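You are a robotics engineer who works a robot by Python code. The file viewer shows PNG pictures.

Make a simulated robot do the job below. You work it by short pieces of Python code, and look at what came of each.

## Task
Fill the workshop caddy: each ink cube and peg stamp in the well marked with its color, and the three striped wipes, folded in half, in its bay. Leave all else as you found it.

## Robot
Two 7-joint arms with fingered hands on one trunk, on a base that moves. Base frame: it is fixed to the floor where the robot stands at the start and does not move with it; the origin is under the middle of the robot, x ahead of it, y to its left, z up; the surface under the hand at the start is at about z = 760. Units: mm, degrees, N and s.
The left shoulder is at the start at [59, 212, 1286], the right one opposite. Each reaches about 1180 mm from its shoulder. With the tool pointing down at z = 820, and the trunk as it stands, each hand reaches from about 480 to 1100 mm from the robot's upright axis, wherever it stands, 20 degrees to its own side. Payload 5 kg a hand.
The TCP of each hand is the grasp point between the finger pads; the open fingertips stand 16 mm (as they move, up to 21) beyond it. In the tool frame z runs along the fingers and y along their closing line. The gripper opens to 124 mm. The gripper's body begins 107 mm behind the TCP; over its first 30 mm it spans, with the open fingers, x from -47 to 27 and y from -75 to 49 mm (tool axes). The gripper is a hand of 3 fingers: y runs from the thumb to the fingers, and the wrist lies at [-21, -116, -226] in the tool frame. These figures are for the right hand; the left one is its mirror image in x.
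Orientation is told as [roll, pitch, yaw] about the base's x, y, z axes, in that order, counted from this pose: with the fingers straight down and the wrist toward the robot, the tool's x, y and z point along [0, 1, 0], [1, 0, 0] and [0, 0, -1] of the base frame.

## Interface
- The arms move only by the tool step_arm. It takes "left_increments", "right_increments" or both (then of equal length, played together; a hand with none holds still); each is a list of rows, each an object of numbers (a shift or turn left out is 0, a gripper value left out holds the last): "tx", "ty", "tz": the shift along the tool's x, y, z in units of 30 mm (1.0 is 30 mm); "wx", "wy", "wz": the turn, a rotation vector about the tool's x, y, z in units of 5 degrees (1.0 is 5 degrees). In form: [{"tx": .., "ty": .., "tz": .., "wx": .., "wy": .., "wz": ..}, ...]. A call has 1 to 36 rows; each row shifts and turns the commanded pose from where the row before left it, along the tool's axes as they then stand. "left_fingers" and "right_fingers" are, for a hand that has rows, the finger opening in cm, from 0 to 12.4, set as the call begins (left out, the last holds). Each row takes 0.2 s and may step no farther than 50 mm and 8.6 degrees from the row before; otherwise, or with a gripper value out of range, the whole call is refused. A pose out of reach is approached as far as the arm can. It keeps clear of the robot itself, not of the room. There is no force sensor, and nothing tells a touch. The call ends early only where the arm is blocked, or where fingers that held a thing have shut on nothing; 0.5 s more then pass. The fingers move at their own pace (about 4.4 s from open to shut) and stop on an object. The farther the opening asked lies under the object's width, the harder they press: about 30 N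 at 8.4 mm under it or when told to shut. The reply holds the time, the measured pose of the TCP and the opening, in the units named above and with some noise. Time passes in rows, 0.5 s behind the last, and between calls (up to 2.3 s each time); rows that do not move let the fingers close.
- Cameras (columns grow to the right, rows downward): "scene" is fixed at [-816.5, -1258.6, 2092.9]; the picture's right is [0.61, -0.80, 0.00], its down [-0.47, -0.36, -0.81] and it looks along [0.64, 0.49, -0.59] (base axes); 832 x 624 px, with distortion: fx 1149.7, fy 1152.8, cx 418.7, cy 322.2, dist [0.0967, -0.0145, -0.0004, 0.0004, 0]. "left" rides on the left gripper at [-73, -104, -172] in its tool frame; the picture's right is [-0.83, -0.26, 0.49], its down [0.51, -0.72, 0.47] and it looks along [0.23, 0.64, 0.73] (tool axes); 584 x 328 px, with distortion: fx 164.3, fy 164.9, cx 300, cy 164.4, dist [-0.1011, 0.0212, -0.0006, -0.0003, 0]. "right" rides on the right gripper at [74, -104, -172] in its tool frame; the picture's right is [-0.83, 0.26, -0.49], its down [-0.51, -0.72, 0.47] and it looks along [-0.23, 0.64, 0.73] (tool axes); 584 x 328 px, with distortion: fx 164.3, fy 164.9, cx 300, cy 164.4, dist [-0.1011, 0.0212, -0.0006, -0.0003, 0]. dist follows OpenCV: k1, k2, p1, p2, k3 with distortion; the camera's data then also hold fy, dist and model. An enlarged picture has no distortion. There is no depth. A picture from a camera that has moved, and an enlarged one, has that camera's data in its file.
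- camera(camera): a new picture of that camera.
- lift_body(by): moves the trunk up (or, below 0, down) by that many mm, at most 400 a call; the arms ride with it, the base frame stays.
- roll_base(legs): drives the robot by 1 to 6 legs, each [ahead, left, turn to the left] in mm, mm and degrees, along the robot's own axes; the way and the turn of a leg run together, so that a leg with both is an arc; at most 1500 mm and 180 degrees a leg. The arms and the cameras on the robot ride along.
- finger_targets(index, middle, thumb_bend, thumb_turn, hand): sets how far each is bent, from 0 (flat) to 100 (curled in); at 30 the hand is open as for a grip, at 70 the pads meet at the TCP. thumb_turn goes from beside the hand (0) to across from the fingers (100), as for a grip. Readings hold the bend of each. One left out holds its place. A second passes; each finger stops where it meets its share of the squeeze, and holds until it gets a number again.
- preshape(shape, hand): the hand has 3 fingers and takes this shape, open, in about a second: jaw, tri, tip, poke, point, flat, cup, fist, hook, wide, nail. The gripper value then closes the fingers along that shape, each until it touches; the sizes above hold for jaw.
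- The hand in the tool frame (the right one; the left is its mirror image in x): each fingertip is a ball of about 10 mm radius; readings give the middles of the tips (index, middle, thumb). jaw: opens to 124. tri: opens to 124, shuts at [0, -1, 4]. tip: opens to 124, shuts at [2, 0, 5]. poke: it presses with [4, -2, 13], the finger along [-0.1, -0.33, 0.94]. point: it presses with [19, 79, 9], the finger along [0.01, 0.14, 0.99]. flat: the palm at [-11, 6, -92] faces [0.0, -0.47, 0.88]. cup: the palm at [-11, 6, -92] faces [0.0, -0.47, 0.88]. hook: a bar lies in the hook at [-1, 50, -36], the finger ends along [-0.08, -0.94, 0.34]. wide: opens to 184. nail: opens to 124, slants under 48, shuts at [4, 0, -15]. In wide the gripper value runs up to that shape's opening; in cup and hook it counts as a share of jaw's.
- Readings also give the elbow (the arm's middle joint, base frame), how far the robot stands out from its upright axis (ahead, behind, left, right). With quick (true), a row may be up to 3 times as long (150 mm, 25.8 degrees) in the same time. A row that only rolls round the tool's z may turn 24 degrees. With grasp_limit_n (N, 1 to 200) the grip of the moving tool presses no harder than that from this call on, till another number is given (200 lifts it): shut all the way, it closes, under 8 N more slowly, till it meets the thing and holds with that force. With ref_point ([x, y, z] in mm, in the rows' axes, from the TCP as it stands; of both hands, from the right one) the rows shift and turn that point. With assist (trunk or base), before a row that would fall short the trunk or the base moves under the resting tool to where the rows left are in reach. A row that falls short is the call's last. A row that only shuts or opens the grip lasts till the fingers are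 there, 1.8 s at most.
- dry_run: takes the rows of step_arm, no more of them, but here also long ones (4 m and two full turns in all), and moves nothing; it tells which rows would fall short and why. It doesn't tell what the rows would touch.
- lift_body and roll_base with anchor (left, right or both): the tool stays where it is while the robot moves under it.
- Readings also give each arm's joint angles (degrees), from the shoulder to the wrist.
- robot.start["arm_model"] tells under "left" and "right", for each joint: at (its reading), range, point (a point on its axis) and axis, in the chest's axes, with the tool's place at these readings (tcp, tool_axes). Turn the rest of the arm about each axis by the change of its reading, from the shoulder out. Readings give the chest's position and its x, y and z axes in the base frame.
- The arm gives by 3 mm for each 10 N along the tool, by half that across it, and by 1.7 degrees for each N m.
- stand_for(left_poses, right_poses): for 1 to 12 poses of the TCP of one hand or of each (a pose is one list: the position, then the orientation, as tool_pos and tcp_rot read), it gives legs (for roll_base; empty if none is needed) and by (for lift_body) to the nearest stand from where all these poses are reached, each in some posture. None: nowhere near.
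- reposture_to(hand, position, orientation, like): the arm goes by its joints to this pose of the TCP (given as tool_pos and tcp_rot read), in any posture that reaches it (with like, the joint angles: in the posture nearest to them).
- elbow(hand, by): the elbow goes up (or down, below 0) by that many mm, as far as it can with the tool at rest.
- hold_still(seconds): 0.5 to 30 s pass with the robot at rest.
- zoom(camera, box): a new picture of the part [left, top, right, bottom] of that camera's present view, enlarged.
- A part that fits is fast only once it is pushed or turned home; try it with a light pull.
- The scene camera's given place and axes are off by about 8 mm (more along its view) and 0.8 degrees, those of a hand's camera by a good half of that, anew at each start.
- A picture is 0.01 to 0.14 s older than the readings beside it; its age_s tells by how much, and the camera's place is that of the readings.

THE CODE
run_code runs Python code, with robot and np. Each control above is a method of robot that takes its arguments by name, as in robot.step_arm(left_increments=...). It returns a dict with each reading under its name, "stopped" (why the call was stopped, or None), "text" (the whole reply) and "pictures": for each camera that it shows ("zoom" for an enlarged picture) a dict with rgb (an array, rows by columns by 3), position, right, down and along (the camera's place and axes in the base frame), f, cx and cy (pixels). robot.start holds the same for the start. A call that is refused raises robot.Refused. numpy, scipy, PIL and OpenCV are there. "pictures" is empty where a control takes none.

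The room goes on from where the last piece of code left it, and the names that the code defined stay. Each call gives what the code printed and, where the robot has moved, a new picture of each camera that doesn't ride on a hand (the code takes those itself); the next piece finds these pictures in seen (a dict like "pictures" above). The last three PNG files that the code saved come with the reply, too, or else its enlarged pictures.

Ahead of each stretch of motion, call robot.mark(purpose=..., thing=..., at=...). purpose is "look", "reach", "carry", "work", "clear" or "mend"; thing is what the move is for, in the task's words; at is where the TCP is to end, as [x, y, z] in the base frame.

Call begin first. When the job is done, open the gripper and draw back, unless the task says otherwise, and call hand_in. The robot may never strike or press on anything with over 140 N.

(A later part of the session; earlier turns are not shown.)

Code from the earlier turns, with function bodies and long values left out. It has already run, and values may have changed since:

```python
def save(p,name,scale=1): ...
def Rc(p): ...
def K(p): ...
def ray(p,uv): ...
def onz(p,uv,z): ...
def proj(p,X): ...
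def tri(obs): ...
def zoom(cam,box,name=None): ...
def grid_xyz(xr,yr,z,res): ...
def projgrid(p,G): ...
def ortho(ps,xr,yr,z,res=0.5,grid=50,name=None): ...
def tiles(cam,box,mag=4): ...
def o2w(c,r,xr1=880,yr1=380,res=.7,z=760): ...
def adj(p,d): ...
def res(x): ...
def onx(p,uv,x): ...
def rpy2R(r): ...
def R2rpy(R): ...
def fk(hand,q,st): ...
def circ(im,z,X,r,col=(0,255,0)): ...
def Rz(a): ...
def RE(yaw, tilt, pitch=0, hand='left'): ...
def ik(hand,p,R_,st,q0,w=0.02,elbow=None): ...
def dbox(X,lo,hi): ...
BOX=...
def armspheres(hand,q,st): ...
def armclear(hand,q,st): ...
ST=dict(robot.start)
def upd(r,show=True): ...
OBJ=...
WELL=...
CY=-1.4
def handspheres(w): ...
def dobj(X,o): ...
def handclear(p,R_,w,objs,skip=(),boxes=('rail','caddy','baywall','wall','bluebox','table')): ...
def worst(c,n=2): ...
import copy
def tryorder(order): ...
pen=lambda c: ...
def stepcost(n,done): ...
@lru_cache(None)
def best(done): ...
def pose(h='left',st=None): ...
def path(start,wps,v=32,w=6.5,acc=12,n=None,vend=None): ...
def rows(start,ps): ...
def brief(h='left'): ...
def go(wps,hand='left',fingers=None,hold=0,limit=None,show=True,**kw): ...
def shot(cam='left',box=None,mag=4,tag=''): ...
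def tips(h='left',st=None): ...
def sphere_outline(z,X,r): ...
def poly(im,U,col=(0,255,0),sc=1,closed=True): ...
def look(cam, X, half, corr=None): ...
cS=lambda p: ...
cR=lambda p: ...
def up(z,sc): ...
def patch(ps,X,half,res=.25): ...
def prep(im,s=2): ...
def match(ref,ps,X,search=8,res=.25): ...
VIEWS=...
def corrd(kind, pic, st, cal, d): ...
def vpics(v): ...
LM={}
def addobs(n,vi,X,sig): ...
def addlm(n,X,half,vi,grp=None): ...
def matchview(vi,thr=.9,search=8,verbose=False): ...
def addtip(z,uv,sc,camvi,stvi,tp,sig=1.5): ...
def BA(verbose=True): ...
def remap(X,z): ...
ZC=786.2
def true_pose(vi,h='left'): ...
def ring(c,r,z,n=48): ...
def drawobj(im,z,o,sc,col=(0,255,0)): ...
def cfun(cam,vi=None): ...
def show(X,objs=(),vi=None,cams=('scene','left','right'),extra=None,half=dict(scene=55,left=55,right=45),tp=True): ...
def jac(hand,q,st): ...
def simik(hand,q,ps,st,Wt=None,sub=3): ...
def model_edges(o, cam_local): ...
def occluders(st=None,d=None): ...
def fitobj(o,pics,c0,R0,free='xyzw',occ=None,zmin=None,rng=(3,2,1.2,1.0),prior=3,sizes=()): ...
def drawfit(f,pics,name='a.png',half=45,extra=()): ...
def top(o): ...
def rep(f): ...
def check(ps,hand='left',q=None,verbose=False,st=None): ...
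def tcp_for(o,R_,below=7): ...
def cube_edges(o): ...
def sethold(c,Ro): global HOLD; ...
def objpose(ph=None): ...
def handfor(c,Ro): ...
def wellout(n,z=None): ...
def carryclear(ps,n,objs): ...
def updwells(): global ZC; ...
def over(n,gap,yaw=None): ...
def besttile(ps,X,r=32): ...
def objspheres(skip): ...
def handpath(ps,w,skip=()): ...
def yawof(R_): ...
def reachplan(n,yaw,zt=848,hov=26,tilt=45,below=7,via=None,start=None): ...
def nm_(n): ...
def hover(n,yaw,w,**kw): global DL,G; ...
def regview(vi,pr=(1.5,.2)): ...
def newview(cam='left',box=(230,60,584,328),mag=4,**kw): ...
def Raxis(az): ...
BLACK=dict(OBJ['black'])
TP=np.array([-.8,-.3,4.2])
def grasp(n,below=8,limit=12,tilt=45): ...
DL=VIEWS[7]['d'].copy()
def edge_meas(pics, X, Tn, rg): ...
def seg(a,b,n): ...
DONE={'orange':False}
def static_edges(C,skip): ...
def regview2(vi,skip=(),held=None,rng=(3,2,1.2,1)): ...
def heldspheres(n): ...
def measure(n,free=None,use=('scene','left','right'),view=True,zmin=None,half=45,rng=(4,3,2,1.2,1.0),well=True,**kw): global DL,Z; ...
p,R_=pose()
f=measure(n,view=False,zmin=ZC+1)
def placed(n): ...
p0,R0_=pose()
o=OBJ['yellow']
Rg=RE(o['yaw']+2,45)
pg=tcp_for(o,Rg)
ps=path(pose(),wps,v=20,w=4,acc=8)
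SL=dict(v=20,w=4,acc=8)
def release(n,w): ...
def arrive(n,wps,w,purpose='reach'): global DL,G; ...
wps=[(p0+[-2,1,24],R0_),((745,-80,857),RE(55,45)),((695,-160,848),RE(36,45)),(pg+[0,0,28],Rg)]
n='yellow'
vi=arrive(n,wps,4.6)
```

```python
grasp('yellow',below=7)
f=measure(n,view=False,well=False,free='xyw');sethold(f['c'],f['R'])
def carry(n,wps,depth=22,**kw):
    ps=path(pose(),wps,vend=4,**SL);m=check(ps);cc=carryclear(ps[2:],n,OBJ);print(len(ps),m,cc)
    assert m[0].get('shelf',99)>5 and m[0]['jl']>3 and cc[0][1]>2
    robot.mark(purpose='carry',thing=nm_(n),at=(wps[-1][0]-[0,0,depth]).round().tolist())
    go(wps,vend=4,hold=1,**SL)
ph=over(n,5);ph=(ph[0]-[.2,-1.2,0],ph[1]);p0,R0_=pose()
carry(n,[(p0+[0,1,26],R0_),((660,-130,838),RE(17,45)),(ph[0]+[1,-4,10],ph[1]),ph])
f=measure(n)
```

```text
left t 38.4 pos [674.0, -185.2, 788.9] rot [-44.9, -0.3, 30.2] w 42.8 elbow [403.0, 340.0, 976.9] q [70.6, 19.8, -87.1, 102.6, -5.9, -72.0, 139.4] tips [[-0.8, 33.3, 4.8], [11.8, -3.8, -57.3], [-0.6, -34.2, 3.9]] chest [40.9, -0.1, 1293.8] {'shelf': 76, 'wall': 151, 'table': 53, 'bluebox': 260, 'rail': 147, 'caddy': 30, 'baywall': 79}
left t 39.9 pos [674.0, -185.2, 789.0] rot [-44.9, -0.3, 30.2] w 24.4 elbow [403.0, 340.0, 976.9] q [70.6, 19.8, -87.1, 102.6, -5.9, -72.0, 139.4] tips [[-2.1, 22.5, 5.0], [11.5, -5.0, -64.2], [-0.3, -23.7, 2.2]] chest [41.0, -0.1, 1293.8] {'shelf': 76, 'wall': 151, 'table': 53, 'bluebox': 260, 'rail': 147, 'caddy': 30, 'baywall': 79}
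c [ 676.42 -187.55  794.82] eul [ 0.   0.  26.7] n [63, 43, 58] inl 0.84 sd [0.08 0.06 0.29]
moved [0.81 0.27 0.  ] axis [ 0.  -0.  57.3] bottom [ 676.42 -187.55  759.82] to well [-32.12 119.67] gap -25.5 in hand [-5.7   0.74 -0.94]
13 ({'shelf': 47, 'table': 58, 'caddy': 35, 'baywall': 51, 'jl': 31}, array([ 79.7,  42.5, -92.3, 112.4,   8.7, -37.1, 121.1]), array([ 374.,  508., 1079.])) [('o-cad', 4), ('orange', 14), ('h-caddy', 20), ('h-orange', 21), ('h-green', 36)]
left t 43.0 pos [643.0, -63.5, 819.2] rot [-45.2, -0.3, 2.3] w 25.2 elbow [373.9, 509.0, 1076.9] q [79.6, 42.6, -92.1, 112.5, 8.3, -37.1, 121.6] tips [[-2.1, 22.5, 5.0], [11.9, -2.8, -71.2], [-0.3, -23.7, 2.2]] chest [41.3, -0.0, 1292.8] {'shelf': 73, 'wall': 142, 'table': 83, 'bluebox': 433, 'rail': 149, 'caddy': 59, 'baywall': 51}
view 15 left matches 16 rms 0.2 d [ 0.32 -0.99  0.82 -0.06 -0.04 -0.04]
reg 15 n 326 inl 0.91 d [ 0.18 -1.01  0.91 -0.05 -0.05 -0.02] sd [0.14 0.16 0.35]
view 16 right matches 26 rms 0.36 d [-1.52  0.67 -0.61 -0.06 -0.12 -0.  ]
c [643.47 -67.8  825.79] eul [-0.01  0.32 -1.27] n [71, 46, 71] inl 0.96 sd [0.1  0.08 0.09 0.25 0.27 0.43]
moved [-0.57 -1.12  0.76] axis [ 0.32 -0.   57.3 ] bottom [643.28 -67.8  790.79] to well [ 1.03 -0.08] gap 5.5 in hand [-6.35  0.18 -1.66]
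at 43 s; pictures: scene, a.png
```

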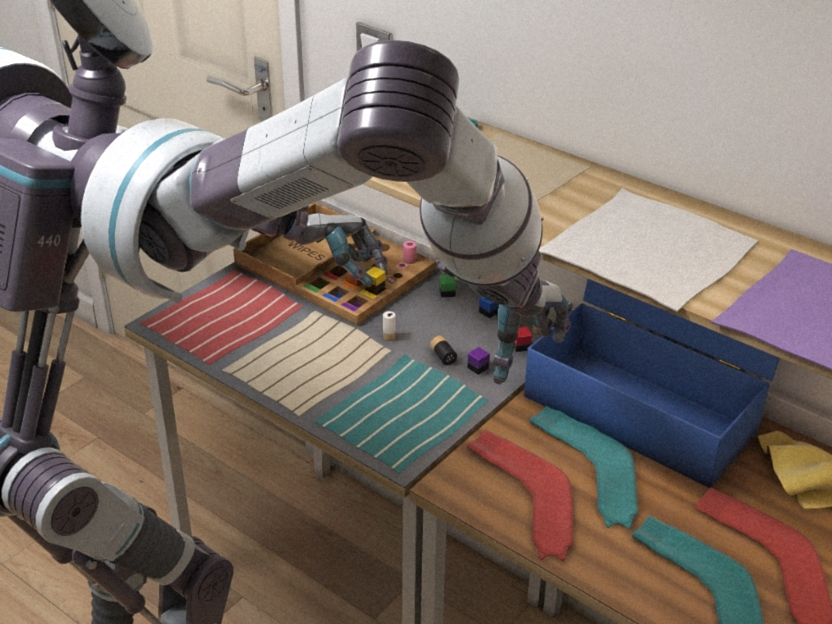

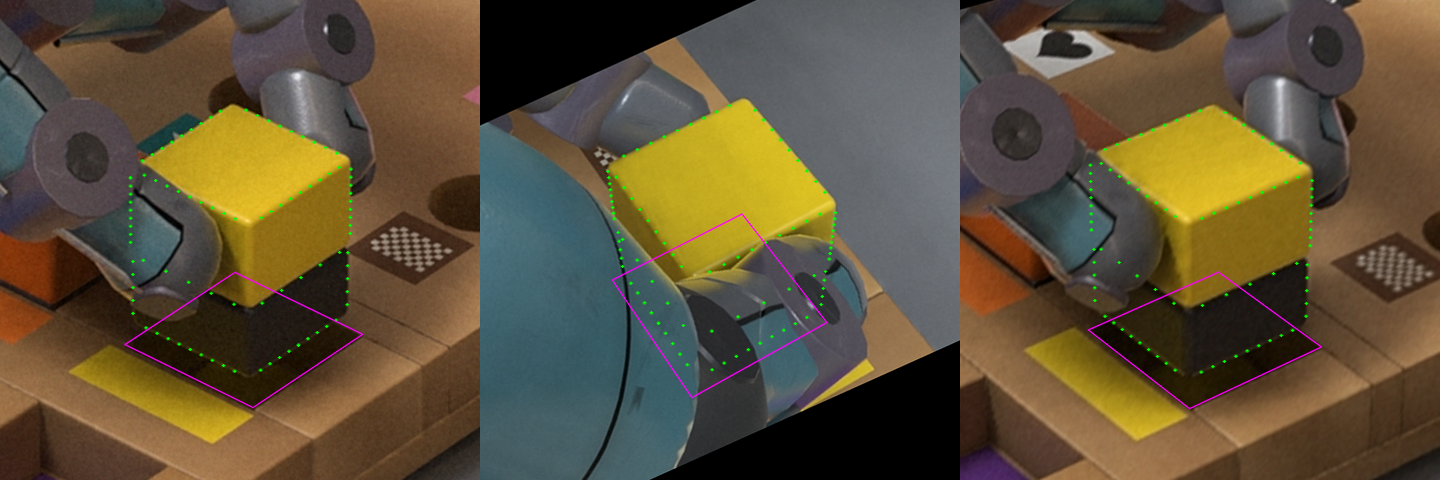

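```python
sethold(f['c'],f['R'])
go([over(n,2),over(n,-12.5)],v=5,acc=3)
f=measure(n,view=False,zmin=ZC+1)
# the fallen peg, from two cameras
vr=newview('right',box=(130,80,270,190),mag=4)
cS_=cfun('scene');cR_=cfun('right',vr);cL_=cfun('left',len(VIEWS)-3)
Xb=np.array([574,-287,776.]);pics=[cS_(look('scene',Xb,50,cS_)),cR_(look('right',Xb,48,cR_)),besttile(vpics(VIEWS[15]),Xb)];pics=[p for p in pics if p is not None]
fb=fitobj(BLACK,pics,[562.4,-310,776.3],Raxis(-117.8),'xyzw',rng=(3,2,1.2));print(fb['c'],fb['R'][:,2],fb['inl'],fb['sd']);drawfit(fb,pics,'b.png')
def dobj(X,o):
    if o['k']=='lying':
        d=X-o['c'];t=-(d@o['ax']);rr=np.linalg.norm(d+t[:,None]*o['ax'],axis=1)
        return np.hypot(np.maximum(rr-o['r'],0),np.maximum(np.maximum(-t,t-54),0))
    d=X[:,:2]-o['p'];dz=np.maximum(X[:,2]-(o['z0']+o['h']),0)
    if o['k']=='peg': dr=np.maximum(np.linalg.norm(d,axis=1)-o['d']/2,0)
    else: dr=np.linalg.norm(np.maximum(np.abs(d@Rz(o['yaw'])[:2,:2])-15,0),axis=1)
    return np.hypot(dr,dz)
OBJ['black'].update(k='lying',c=fb['c'],ax=fb['R'][:,2],r=15.8)
o=OBJ['purple']
for yaw in(-7,83):
  for tilt in(45,35,25):
    R_=RE(yaw,tilt);p=tcp_for(o,R_,6);q,e=ik('left',p,R_,ST,np.array(ST['left_joint angles']),elbow=950)
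    print('purple',yaw,tilt,worst(handclear(p,R_,42,OBJ,['purple']),3),q.round(),round(e),armclear('left',q,ST)['shelf'])
yb=np.degrees(np.arctan2(-fb['R'][1,2],-fb['R'][0,2]))-90;print(yb)
for tilt in(-20,-30,-40):
    R_=RE(yb,tilt);p=fb['c']-fb['R'][:,2]*9-R_@TP
    for ez in(950,1050,1150):
        q,e=ik('left',p,R_,ST,np.array(ST['left_joint angles']),elbow=ez)
        print('black',tilt,worst(handclear(p,R_,46,OBJ,['black']),2),q.round(),round(e),fk('left',q,ST)[2][[3,5]].round().tolist(),armclear('left',q,ST)['shelf'],armclear('left',q,ST)['table'])
```

```text
left t 44.5 pos [643.8, -63.3, 800.3] rot [-45.2, -0.3, 2.3] w 25.0 elbow [368.9, 504.9, 1064.9] q [77.6, 42.0, -91.6, 110.7, 6.7, -35.9, 121.6] tips [[-2.1, 22.5, 5.0], [11.9, -2.8, -71.2], [-0.5, -23.3, 3.3]] chest [41.3, -0.0, 1292.8] {'shelf': 91, 'wall': 142, 'table': 64, 'bluebox': 432, 'rail': 142, 'caddy': 39, 'baywall': 32}
c [644.57 -67.7  807.45] eul [ 0.29  0.73 -0.66] n [46, 45, 48] inl 0.97 sd [0.1  0.08 0.09 0.32 0.34 0.47]
moved [ 0.3  -0.1   0.56] axis [ 0.73 -0.3  57.29] bottom [644.12 -67.52 772.45] to well [ 0.18 -0.36] gap -12.8 in hand [-6.83  0.48 -1.97]
view 17 right matches 11 rms 0.38 d [-1.33  0.26 -0.19 -0.04 -0.05  0.03]
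[ 564.13 -309.    775.33] [-0.47 -0.88  0.  ] 0.91 [0.1  0.07 0.08 0.16]
purple -7 45 [('black', 15), ('table', 16), ('red', 45)] [ 68.  11. -82.  95.  10. -46. 104.] 0 76
purple -7 35 [('table', 16), ('black', 20), ('red', 44)] [ 68.   8. -80.  95.  13. -57.  95.] 0 53
purple -7 25 [('table', 16), ('black', 25), ('red', 42)] [ 68.   4. -79.  94.  13. -68.  88.] 0 36
purple 83 45 [('black', 5), ('table', 16), ('bluebox', 46)] [  56.  -23.  -77.   65.  -27. -115.  162.] 10 96
purple 83 35 [('black', 8), ('table', 16), ('bluebox', 41)] [  55.  -23.  -72.   66.  -23. -115.  155.] 26 91
purple 83 25 [('black', 9), ('table', 16), ('bluebox', 38)] [  79.  -23.  -94.   61.   28. -115.  172.] 21 24
-27.7670856416185
black -20 [('purple', -1), ('table', 3)] [ 67.  -4. -82.  91.   3. -93.  48.] 0 [[396.0, 140.0, 950.0], [439.0, -298.0, 999.0]] 46 81
black -20 [('purple', -1), ('table', 3)] [ 84.  -4. -98.  91.  20. -90.  65.] 0 [[472.0, 141.0, 1050.0], [439.0, -298.0, 999.0]] 12 81
black -20 [('purple', -1), ('table', 3)] [  98.   -8. -112.   91.   33.  -83.   79.] 0 [[509.0, 112.0, 1150.0], [439.0, -298.0, 999.0]] -48 81
black -30 [('purple', -6), ('table', 3)] [ 67.  -8. -84.  87.  -4. -99.  44.] 0 [[387.0, 108.0, 950.0], [422.0, -332.0, 985.0]] 65 74
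black -30 [('purple', -6), ('table', 3)] [  84.   -9. -100.   87.   17.  -97.   61.] 0 [[464.0, 104.0, 1050.0], [422.0, -332.0, 985.0]] 20 74
black -30 [('purple', -6), ('table', 3)] [  98.  -13. -114.   87.   33.  -90.   76.] 0 [[498.0, 72.0, 1150.0], [422.0, -332.0, 985.0]] -50 74
black -40 [('purple', -11), ('table', 3)] [  66.  -12.  -86.   82.  -10. -103.   39.] 0 [[377.0, 79.0, 950.0], [405.0, -363.0, 965.0]] 87 64
black -40 [('purple', -11), ('table', 3)] [  83.  -13. -103.   82.   14. -102.   57.] 0 [[453.0, 69.0, 1050.0], [405.0, -363.0, 965.0]] 23 64
black -40 [('purple', -11), ('table', 3)] [  97.  -18. -117.   82.   33.  -96.   72.] 0 [[484.0, 32.0, 1150.0], [405.0, -363.0, 965.0]] -50 64
at 45 s; pictures: scene, a.png, b.png
```

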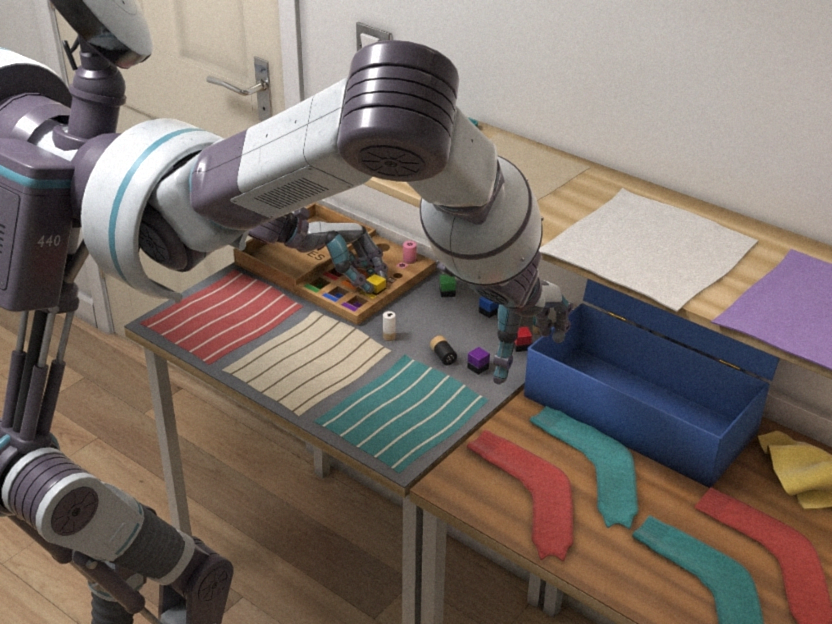

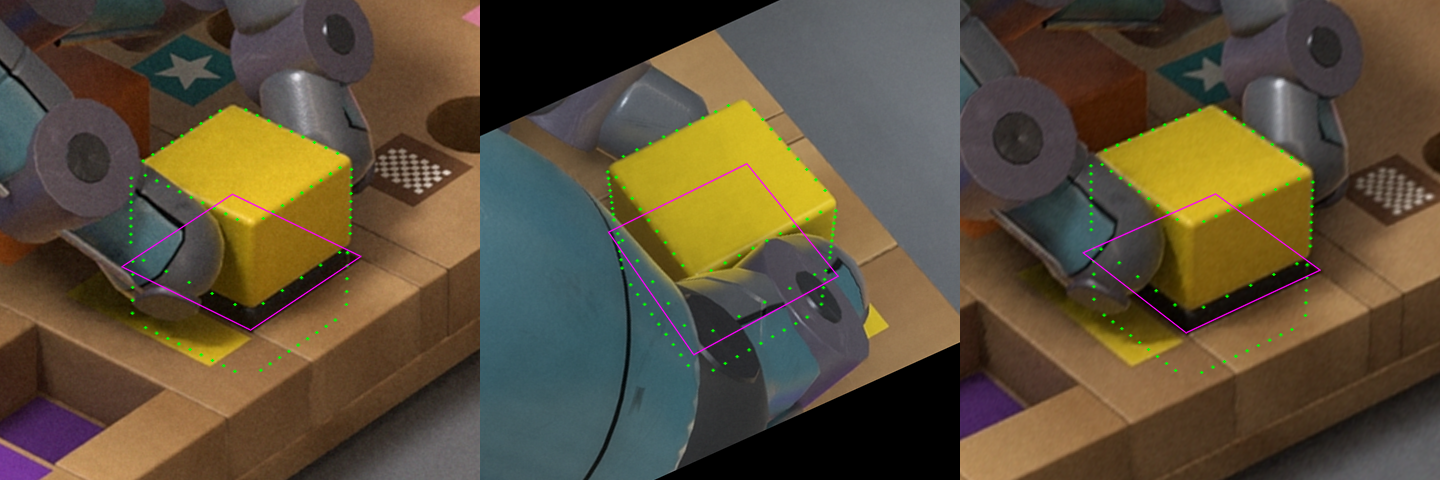

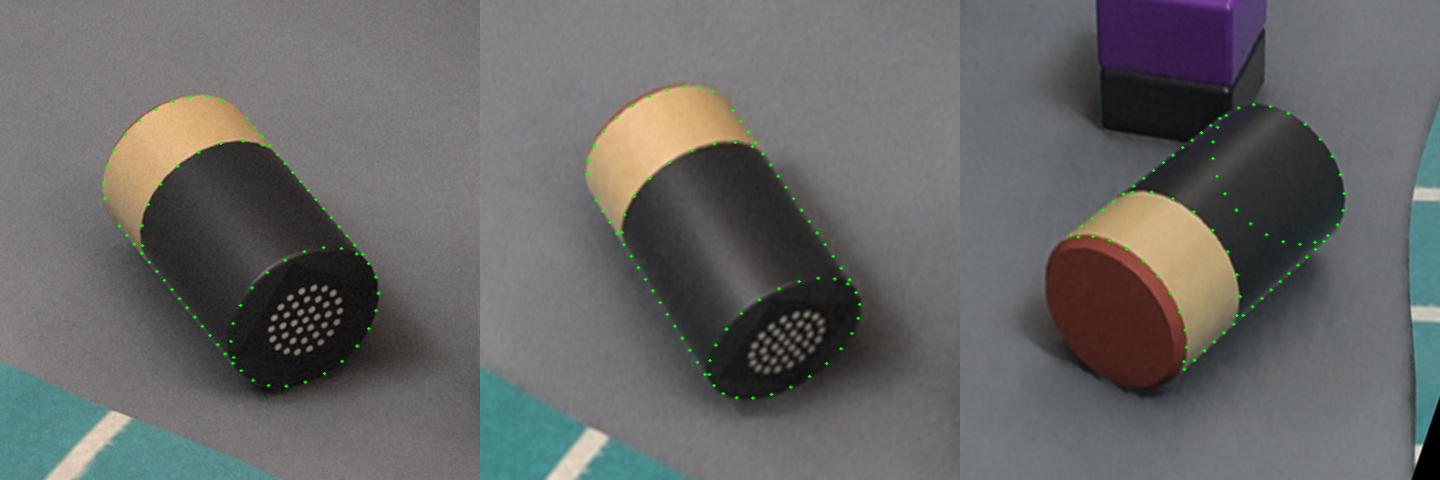

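```python
OBJ['yellow']=placed('yellow');p0,R0_=pose();o=OBJ['purple'];Rg=RE(o['yaw']+3,45);pg=tcp_for(o,Rg,6)
wps=[(p0+[0,0,24],R0_),((648,-110,840),RE(1,45)),((645,-240,838),RE(-2,45)),((605,-338,828),RE(-5,45)),(pg+[0,0,26],Rg)]
ps=path(pose(),wps,**SL);print(len(ps),check(ps+[(pg,Rg)]),handpath(ps[3:],44),handpath([(pg,Rg)],44,['purple']))
o2=placed('purple');R2=RE(CY+3,45);p2=tcp_for(o2,R2,6)
for dz in(0,3,6,9,12): print(dz,[worst(handclear(p2+[0,0,dz],R2,w,OBJ,['purple'],('baywall',)),1) for w in(24,33)])
```

```text
20 ({'shelf': 18, 'table': 55, 'caddy': 45, 'baywall': 37, 'jl': 31}, array([ 78. ,  11. , -94.6,  95.4,   7.5, -45.1, 120.7]), array([ 449.,  268., 1010.])) [('purple', 16), ('yellow', 25), ('black', 33), ('white', 38)] [('black', 16), ('table', 16), ('red', 45), ('brown', 78)]
0 [[('yellow', 2)], [('yellow', -2)]]
3 [[('yellow', 3)], [('yellow', 0)]]
6 [[('yellow', 5)], [('yellow', 2)]]
9 [[('yellow', 7)], [('yellow', 3)]]
12 [[('yellow', 8)], [('yellow', 5)]]
at 45 s; pictures: none, as the robot has not moved
```

```python
release('yellow',4.0)
n='purple';vi=arrive(n,wps,4.4)
Z=show(top(OBJ[n]),[OBJ[n]],vi,cams=('scene','left'))
```

```text
released 42.0 [[-0.2, 30.4, 4.8], [13.0, -4.0, -58.0], [0.0, -30.7, 3.7]]
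left t 50.2 pos [588.7, -352.2, 817.0] rot [-44.9, 0.0, -5.8] w 45.2 elbow [456.9, 270.0, 1024.1] q [79.7, 11.3, -94.4, 97.8, 9.4, -47.2, 120.5] tips [[-1.9, 32.3, 5.0], [13.2, -3.7, -57.0], [-0.8, -33.1, 3.4]] chest [40.9, -0.1, 1293.8] {'shelf': 34, 'wall': 185, 'table': 81, 'bluebox': 145, 'rail': 188, 'caddy': 109, 'baywall': 117}
view 18 left matches 5 rms 0.16 d [ 0.73  0.15  0.6  -0.02  0.    0.05]
reg 18 n 38 inl 0.95 d [ 0.73  0.17  0.65 -0.01  0.    0.04] sd [0.33 0.3  0.51]
at 50 s; pictures: scene, a.png, b.png
```

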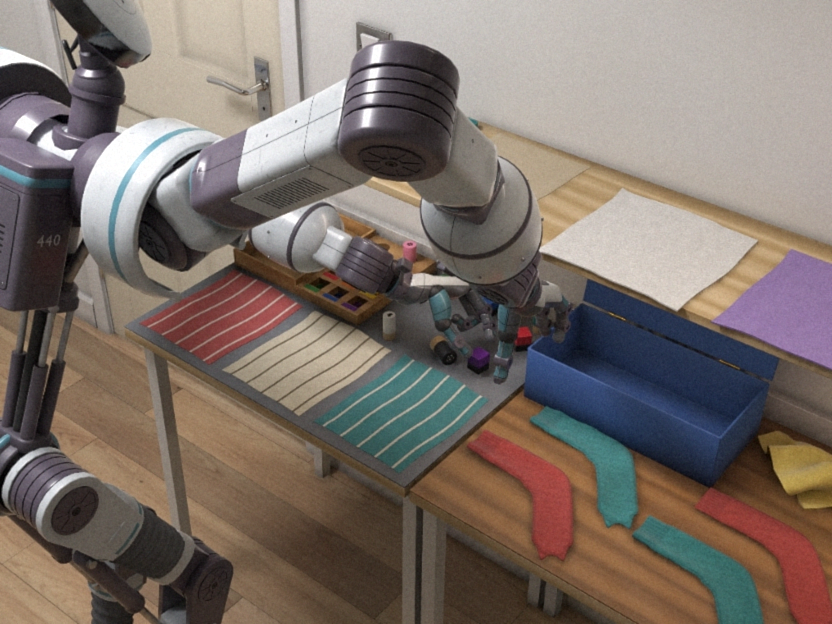

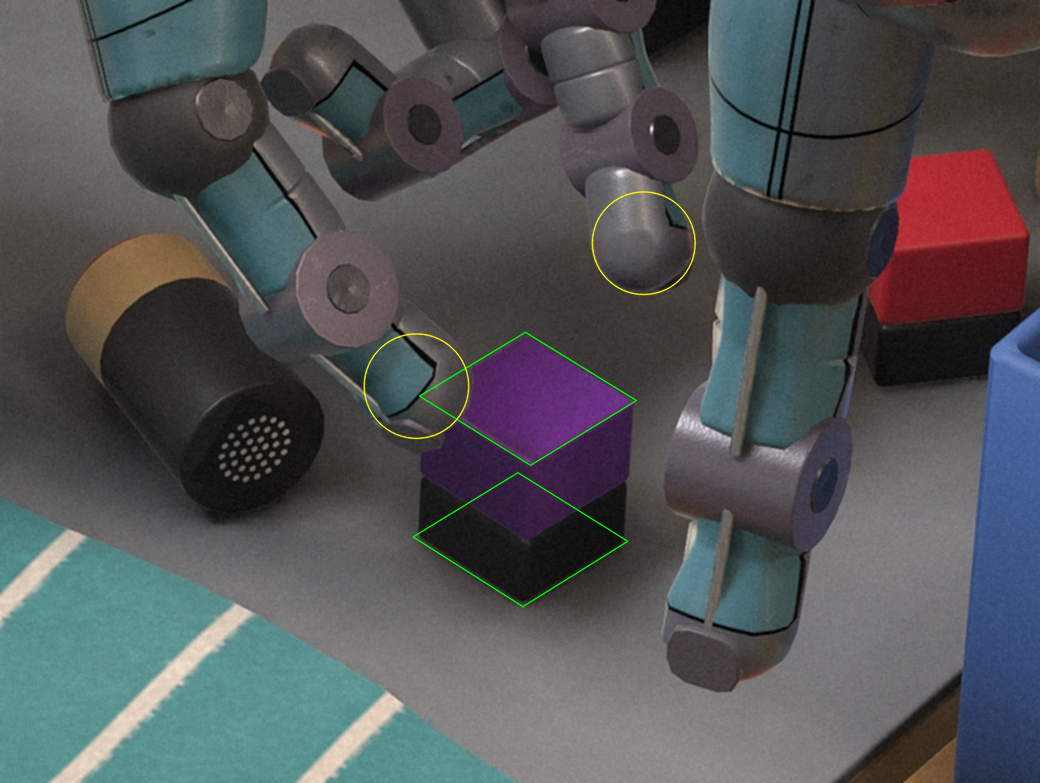

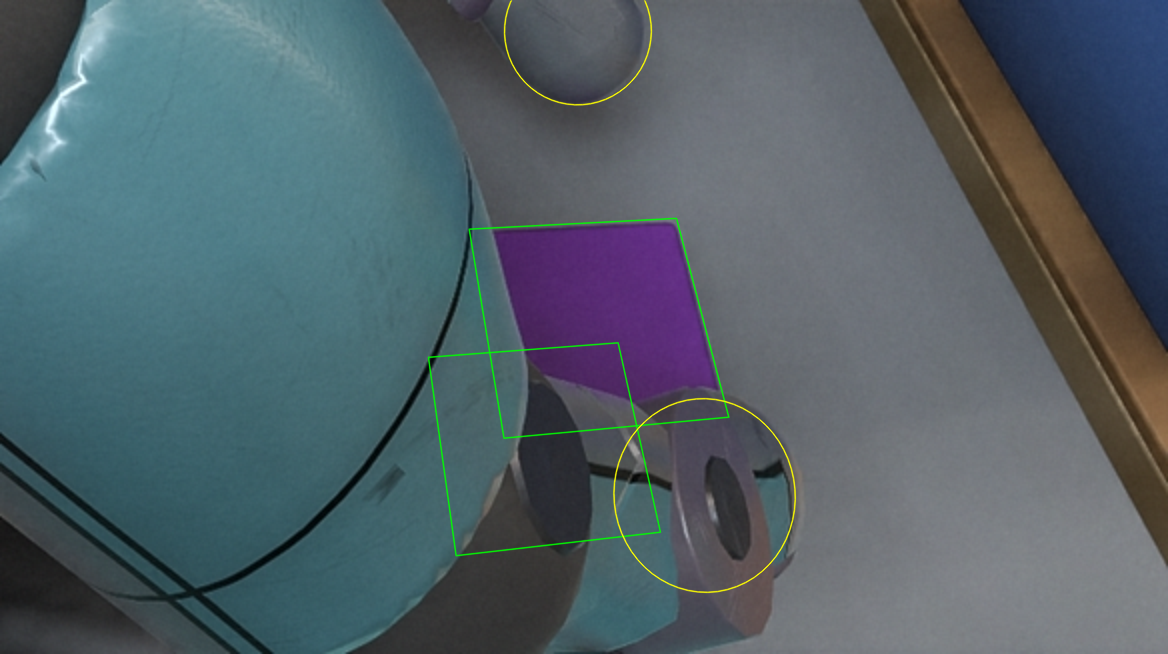

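```python
grasp('purple',below=6)
f=measure(n,view=False,well=False,free='xyw');sethold(f['c'],f['R'])
ph=over(n,5);ph=(ph[0]-[.2,-1.2,.6],ph[1]);p0,R0_=pose()
wps=[(p0+[3,0,26],R0_),((625,-300,838),RE(-4,45)),((640,-200,850),RE(-1,45)),((612,-115,850),RE(1,45)),(ph[0]+[1,-3,14],ph[1]),ph]
ps=path(pose(),wps,vend=4,**SL);print(len(ps),check(ps),carryclear(ps[2:],n,OBJ))
```

```text
left t 51.7 pos [589.6, -352.5, 790.9] rot [-44.9, -0.1, -6.3] w 45.2 elbow [450.2, 267.9, 1011.9] q [78.3, 11.0, -95.0, 95.2, 7.6, -44.7, 120.8] tips [[-1.9, 32.3, 5.0], [13.2, -3.7, -57.0], [-0.8, -33.1, 3.4]] chest [41.2, -0.1, 1293.3] {'shelf': 56, 'wall': 182, 'table': 55, 'bluebox': 144, 'rail': 177, 'caddy': 86, 'baywall': 99}
left t 53.4 pos [589.4, -352.5, 790.6] rot [-44.9, -0.1, -6.3] w 27.2 elbow [450.2, 267.9, 1011.9] q [78.3, 11.0, -95.0, 95.2, 7.6, -44.7, 120.8] tips [[-1.6, 21.7, 5.7], [13.1, -5.2, -63.1], [0.4, -23.6, 2.7]] chest [41.2, -0.1, 1293.3] {'shelf': 56, 'wall': 182, 'table': 55, 'bluebox': 144, 'rail': 177, 'caddy': 86, 'baywall': 99}
c [ 589.65 -356.03  794.81] eul [  0.     0.   -10.16] n [70, 42, 59] inl 0.95 sd [0.07 0.05 0.38]
moved [ 0.63 -0.08  0.  ] axis [ 0.  -0.  57.3] bottom [ 589.65 -356.03  759.81] to well [ -1.33 289.59] gap -25.5 in hand [-5.16 -0.06  0.11]
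22 ({'shelf': 13, 'table': 60, 'caddy': 61, 'baywall': 52, 'jl': 23}, array([ 76.4,  44.8, -92.3, 119.5,   3.6, -42.1, 123.7]), array([ 352.,  523., 1068.])) [('o-cad', 3), ('h-yellow', 14), ('yellow', 15), ('h-caddy', 21), ('h-orange', 24)]
at 53 s; pictures: scene, a.png
```

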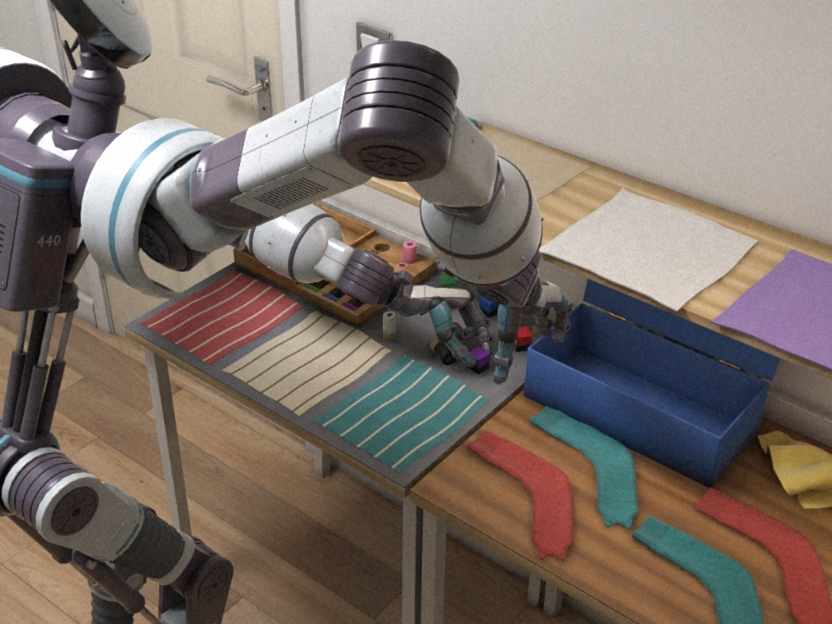

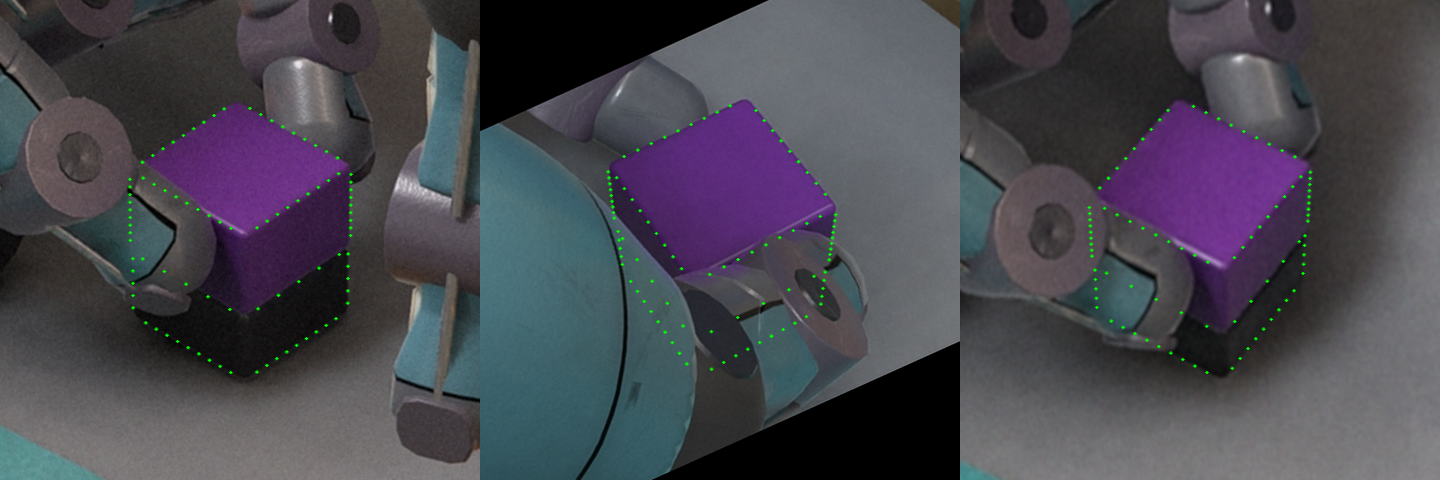

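```python
wps=[(p0+[3,0,26],R0_),((622,-300,835),RE(-4,45)),((638,-200,844),RE(-1,45)),((615,-115,849),RE(1,45)),(ph[0]+[1,-3,16],ph[1]),ph]
carry(n,wps,18)
f=measure(n)
```

```text
22 ({'shelf': 17, 'table': 60, 'caddy': 61, 'baywall': 52, 'jl': 23}, array([ 76.4,  44.8, -92.3, 119.5,   3.6, -42.1, 123.8]), array([ 352.,  523., 1068.])) [('o-cad', 3), ('h-yellow', 14), ('yellow', 14), ('h-caddy', 21), ('black', 23)]
left t 58.4 pos [587.2, -61.8, 819.1] rot [-45.2, -0.4, 2.6] w 27.0 elbow [347.9, 523.0, 1064.1] q [75.3, 44.8, -91.6, 119.3, 2.9, -41.9, 123.7] tips [[-1.6, 21.7, 5.7], [13.0, -3.9, -71.8], [0.4, -23.6, 2.7]] chest [40.9, -0.1, 1294.0] {'shelf': 79, 'wall': 199, 'table': 83, 'bluebox': 433, 'rail': 202, 'caddy': 59, 'baywall': 50}
view 19 left matches 16 rms 0.55 d [ 0.44 -0.99  0.97 -0.05 -0.06 -0.  ]
reg 19 n 284 inl 0.92 d [ 0.42 -0.91  1.16 -0.03 -0.05 -0.01] sd [0.19 0.22 0.39]
view 20 right matches 25 rms 0.35 d [-1.53  0.62 -0.68 -0.05 -0.14  0.01]
c [587.89 -66.35 823.69] eul [-0.04  0.13 -1.3 ] n [71, 40, 71] inl 0.98 sd [0.11 0.08 0.09 0.26 0.29 0.42]
moved [-0.08 -1.12  0.36] axis [ 0.13  0.04 57.3 ] bottom [587.81 -66.37 788.69] to well [ 0.51 -0.08] gap 3.4 in hand [-5.01  0.13  0.17]
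at 58 s; pictures: scene, a.png
```

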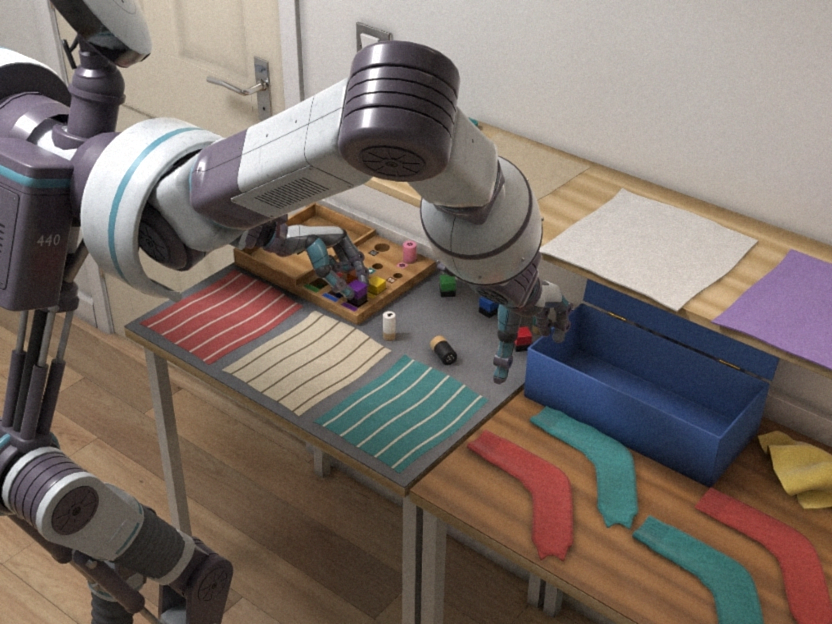

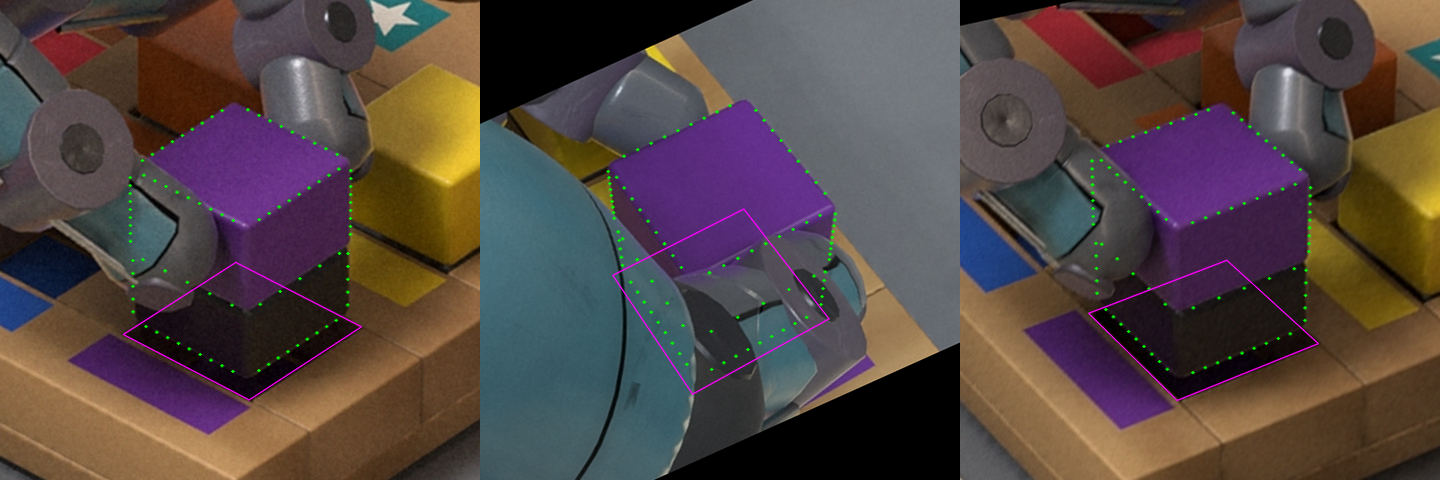

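```python
sethold(f['c'],f['R'])
go([over(n,1),over(n,-10.5)],v=5,acc=3)
f=measure(n,view=False,zmin=ZC+1)
OBJ['purple']=placed('purple')
TB=-34;Rb=RE(yb,TB);pb=fb['c']-fb['R'][:,2]*10+[0,0,.5]-Rb@TP;p0,R0_=pose()
wb=[(p0+[-1,0,26],R0_),((545,-75,862),RE(0,40)),((505,-160,868),RE(-10,15)),((530,-265,845),RE(-24,-22)),(pb+[-3,-3,34],Rb)]
ps=path(pose(),wb,**SL);m,q,el=check(ps+[(pb,Rb)]);print(len(ps),m,q,el,handpath(ps[3:],48),handpath([(pb,Rb)],48,['black']))
o2=placed('black');HB=(Rb.T@(fb['c']-pb),Rb.T@fb['R'])
for yp in(45,55,65):
    R2=RE(yp,90+TB);p2=top(o2)-R2@HB[0]
    w2=[(pb+[0,0,35],Rb),((545,-290,850),RE(-15,-5)),((600,-270,868),RE(15,45)),((680,-170,872),RE(35,90+TB)),((715,-50,872),RE(yp-5,90+TB)),((745,5,865),R2),(p2+[0,0,22],R2),(p2+[0,0,3],R2)]
    ps2=path((pb,Rb),w2,**SL);HOLD=HB;print(yp,len(ps2),check(ps2,q=q),handpath(ps2[3:],28,['black']),handpath(ps2[-1:],38,['black']))
```

```text
left t 59.8 pos [587.3, -62.1, 805.4] rot [-45.2, -0.4, 2.6] w 26.8 elbow [348.2, 521.1, 1059.1] q [74.8, 44.4, -92.3, 118.0, 1.2, -41.0, 124.8] tips [[-1.6, 21.7, 5.7], [13.0, -3.9, -71.8], [0.4, -23.6, 2.7]] chest [41.1, -0.2, 1293.5] {'shelf': 91, 'wall': 199, 'table': 69, 'bluebox': 433, 'rail': 197, 'caddy': 45, 'baywall': 37}
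c [588.22 -66.82 810.16] eul [ 0.45  0.18 -0.86] n [47, 42, 50] inl 0.96 sd [0.1  0.08 0.09 0.32 0.38 0.45]
moved [ 0.23 -0.18  0.17] axis [ 0.17 -0.45 57.3 ] bottom [588.12 -66.55 775.16] to well [0.21 0.1 ] gap -10.1 in hand [-5.26  0.35  0.18]
27 {'shelf': -47, 'table': 71, 'bluebox': 64, 'caddy': 50, 'baywall': 42, 'jl': 7} [  99.2  -15.7 -117.    84.9   35.2  -91.4   75.8] [ 495.   51. 1164.] [('black', 21), ('purple', 35), ('table', 37), ('white', 41)] [('table', 3), ('bluebox', 68), ('red', 73), ('white', 97)]
45 47 ({'shelf': -51, 'wall': 80, 'table': 64, 'bluebox': 64, 'rail': 85, 'caddy': 42, 'baywall': 27, 'jl': 7}, array([ 70.1,  37. , -82. , 104.8, -12.2, -64.2, 155.1]), array([ 360.,  471., 1016.])) [('rail', 5), ('baywall', 15), ('wall', 16), ('caddy', 20)] [('rail', 2), ('wall', 12), ('baywall', 13), ('caddy', 20)]
55 47 ({'shelf': -51, 'table': 64, 'bluebox': 64, 'caddy': 40, 'baywall': 26, 'jl': 7}, array([ 68.3,  32.8, -80.3, 104.1, -13.6, -76.1, 157.6]), array([364., 441., 995.])) [('rail', 9), ('baywall', 14), ('wall', 19), ('caddy', 20)] [('rail', 6), ('baywall', 12), ('wall', 16), ('caddy', 20)]
65 47 ({'shelf': -52, 'table': 64, 'bluebox': 64, 'caddy': 40, 'baywall': 26, 'jl': 7}, array([ 66.7,  28. , -78.4, 102. , -15.1, -86.9, 159.9]), array([369., 405., 975.])) [('rail', 12), ('baywall', 13), ('caddy', 20), ('wall', 23)] [('rail', 10), ('baywall', 10), ('caddy', 20), ('wall', 21)]
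at 60 s; pictures: scene, a.png
```

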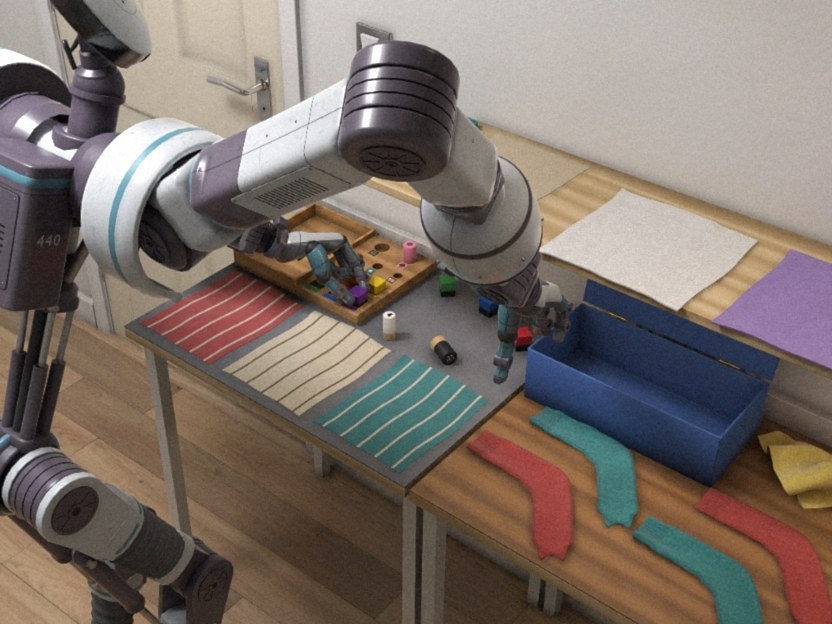

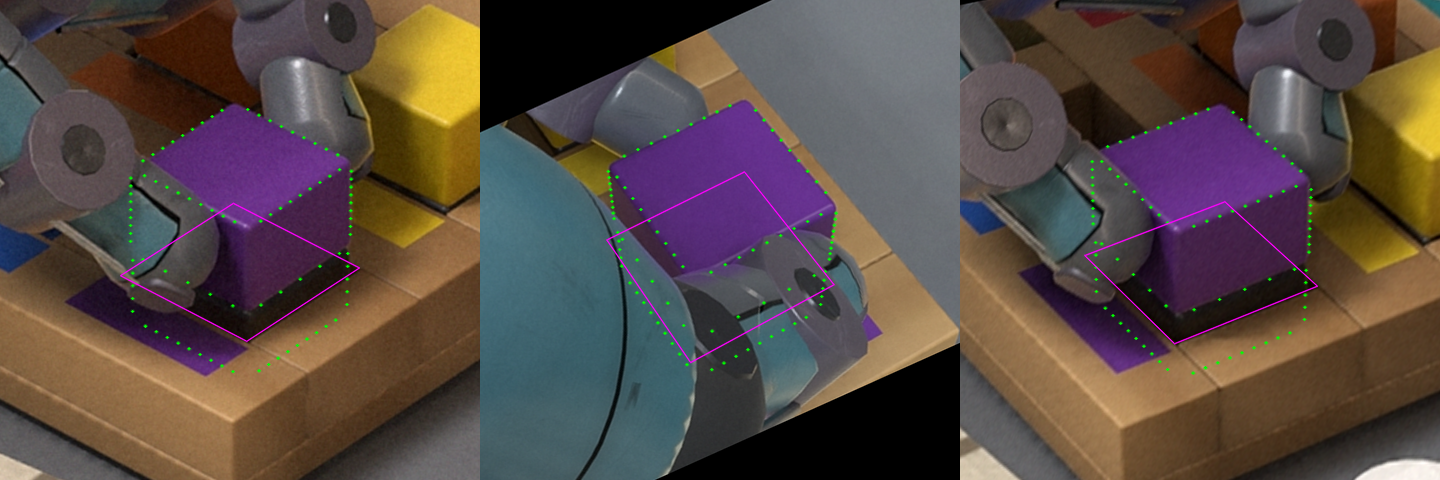

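```python
def qelbow(q,ph,by,hand='left'):
    q=np.array(q,float);z=fk(hand,q,ST)[2][3,2]
    for k in range(1,7): q,e=ik(hand,*ph,ST,q,elbow=z+by*k/6)
    return q
R2=RE(60,90+TB);p2=top(o2)-R2@HB[0]
w2=[(pb+[-3,0,35],Rb),((520,-290,850),RE(-15,-5)),((560,-275,862),RE(10,45)),((660,-200,865),RE(30,90+TB)),((712,-110,872),RE(48,90+TB)),((722,-10,868),RE(58,90+TB)),(p2+[-5,-2,34],R2),(p2+[0,0,21],R2),(p2+[0,0,3],R2)]
ps2=path((pb,Rb),w2,**SL)
psA=path(pose(),wb[:2],**SL);mA,qA,_=check(psA);psB=path(wb[1],wb[2:],**SL)
for by in(-100,-130,-160,-190):
    q=qelbow(qA,wb[1],by);m,q,el=check(psB+[(pb,Rb)],q=q);print(by,m,el);print('    ',check(ps2,q=q))
print(handpath(ps2[3:],28,['black']))
HOLD=HB;OB2={k:v for k,v in OBJ.items() if k!='black'};m={}
for ph_ in ps2[4:-5]:
    c,Ro=objpose(ph_);X=np.array([c-Ro[:,2]*z_+Ro[:,:2]@[16*np.cos(t),16*np.sin(t)] for z_ in(30,54) for t in np.arange(0,6.3,.5)])
    for k,v in OB2.items(): m[k]=min(m.get(k,1e9),dobj(X,v).min())
    m['cad']=min(m.get('cad',1e9),dbox(X,*BOX['caddy']).min())
print(worst(m,4))
```

```text
-100 {'shelf': -9, 'table': 71, 'bluebox': 64, 'jl': 12} [ 467.   88. 1064.]
     ({'shelf': -12, 'table': 49, 'bluebox': 64, 'caddy': 40, 'baywall': 26, 'jl': 12}, array([ 48.2,  23. , -54.1, 103.2, -25.1, -74.7, 139.4]), array([272., 372., 887.]))
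-130 {'shelf': 10, 'table': 71, 'bluebox': 64, 'jl': 10} [ 453.   94. 1037.]
     ({'shelf': 11, 'table': 19, 'bluebox': 64, 'caddy': 40, 'baywall': 26, 'jl': 11}, array([ 43.4,  19.3, -47.3, 103.2, -27.9, -72. , 133.6]), array([244., 345., 863.]))
-160 {'shelf': 19, 'table': 71, 'bluebox': 64, 'jl': 9} [ 437.   98. 1012.]
     ({'shelf': 18, 'table': -2, 'bluebox': 64, 'caddy': 40, 'baywall': 26, 'jl': 10}, array([ 39. ,  15. , -40.8, 103.2, -30.5, -68.8, 127.6]), array([217., 313., 844.]))
-190 {'shelf': 28, 'table': 70, 'bluebox': 64, 'jl': 8} [418.  99. 988.]
     ({'shelf': 25, 'table': -7, 'bluebox': 64, 'caddy': 40, 'baywall': 26, 'jl': 9}, array([ 35.2,  10.2, -34.6, 103.2, -32.9, -65.3, 121.5]), array([190., 276., 829.]))
[('rail', 10), ('baywall', 13), ('caddy', 20), ('wall', 21)]
[('pink', 20), ('cad', 35), ('green', 35), ('yellow', 49)]
at 60 s; pictures: none, as the robot has not moved
```

```python
release('purple',3.4)
robot.mark(purpose='mend',thing='black peg stamp',at=pb.round().tolist())
go(wb[:2],**SL)
upd(robot.elbow(hand='left',by=-160));brief()
ps=path(pose(),wb[2:],**SL);m=check(ps+[(pb,Rb)]);print(m);assert m[0]['shelf']>12 and m[0]['table']>30
go(wb[2:],fingers=5.0,**SL)
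vi=newview(box=(250,20,584,328));regview2(vi);DL=VIEWS[vi]['d'].copy()
cS_=cfun('scene');cR_=cfun('right');cL_=cfun('left',vi);pics=[cS_(look('scene',Xb,50,cS_)),cL_(look('left',Xb,55,cL_)),cR_(look('right',Xb,48,cR_))]
fb2=fitobj(BLACK,pics[:2],fb['c'],fb['R'],'xyw',occluders(d=DL),rng=(3,2,1.2));print(fb2['c'],fb2['R'][:,2],fb2['inl'],fb2['n']);fb2['marks'].append([]);drawfit(fb2,pics,'a.png',half=55)
```

```text
released 32.6 [[-2.2, 25.7, 5.1], [13.7, -4.2, -62.3], [-0.5, -26.9, 2.5]]
left t 63.1 pos [545.8, -74.9, 861.5] rot [-39.8, -0.2, 0.1] w 33.6 elbow [373.1, 519.0, 1093.0] q [81.7, 44.2, -95.0, 127.6, 9.4, -52.1, 119.5] tips [[-2.2, 25.7, 5.1], [13.0, -4.3, -57.1], [0.1, -28.2, 2.6]] chest [41.3, 0.1, 1293.2] {'shelf': 56, 'wall': 237, 'table': 133, 'bluebox': 420, 'rail': 255, 'caddy': 110, 'baywall': 105}
left t 65.1 pos [545.2, -75.0, 861.2] rot [-39.9, 0.2, -0.2] w 33.6 elbow [248.0, 481.1, 936.0] q [48.4, 37.8, -57.3, 127.5, 17.6, -58.5, 86.3] tips [[-2.2, 25.7, 5.1], [13.0, -4.3, -57.1], [0.1, -28.2, 2.6]] chest [40.9, 0.1, 1293.3] {'shelf': 55, 'wall': 236, 'table': 134, 'bluebox': 419, 'rail': 255, 'caddy': 111, 'baywall': 106}
({'shelf': 18, 'table': 71, 'bluebox': 64, 'jl': 9}, array([  77.7,   -9.5,  -95.6,   84.9,    8.3, -100.3,   53.8]), array([ 438.,   97., 1015.]))
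left t 70.1 pos [565.8, -305.5, 814.3] rot [34.2, -0.4, -27.8] w 49.2 elbow [444.0, 94.0, 1023.9] q [78.9, -9.9, -93.7, 87.4, 8.7, -103.3, 52.4] tips [[0.0, 34.7, 4.5], [13.0, -4.3, -57.1], [-0.7, -36.3, 4.1]] chest [41.1, 0.3, 1293.4] {'shelf': 30, 'wall': 241, 'table': 105, 'bluebox': 69, 'rail': 249, 'caddy': 174, 'baywall': 163}
view 21 left matches 15 rms 0.52 d [ 0.72  1.03  0.33 -0.01  0.14  0.12]
reg 21 n 193 inl 0.9 d [0.65 1.04 0.31 0.03 0.11 0.14] sd [0.2  0.2  0.18]
[ 563.68 -309.07  775.33] [-0.46 -0.89  0.  ] 0.86 [38, 58]
at 70 s; pictures: scene, a.png
```

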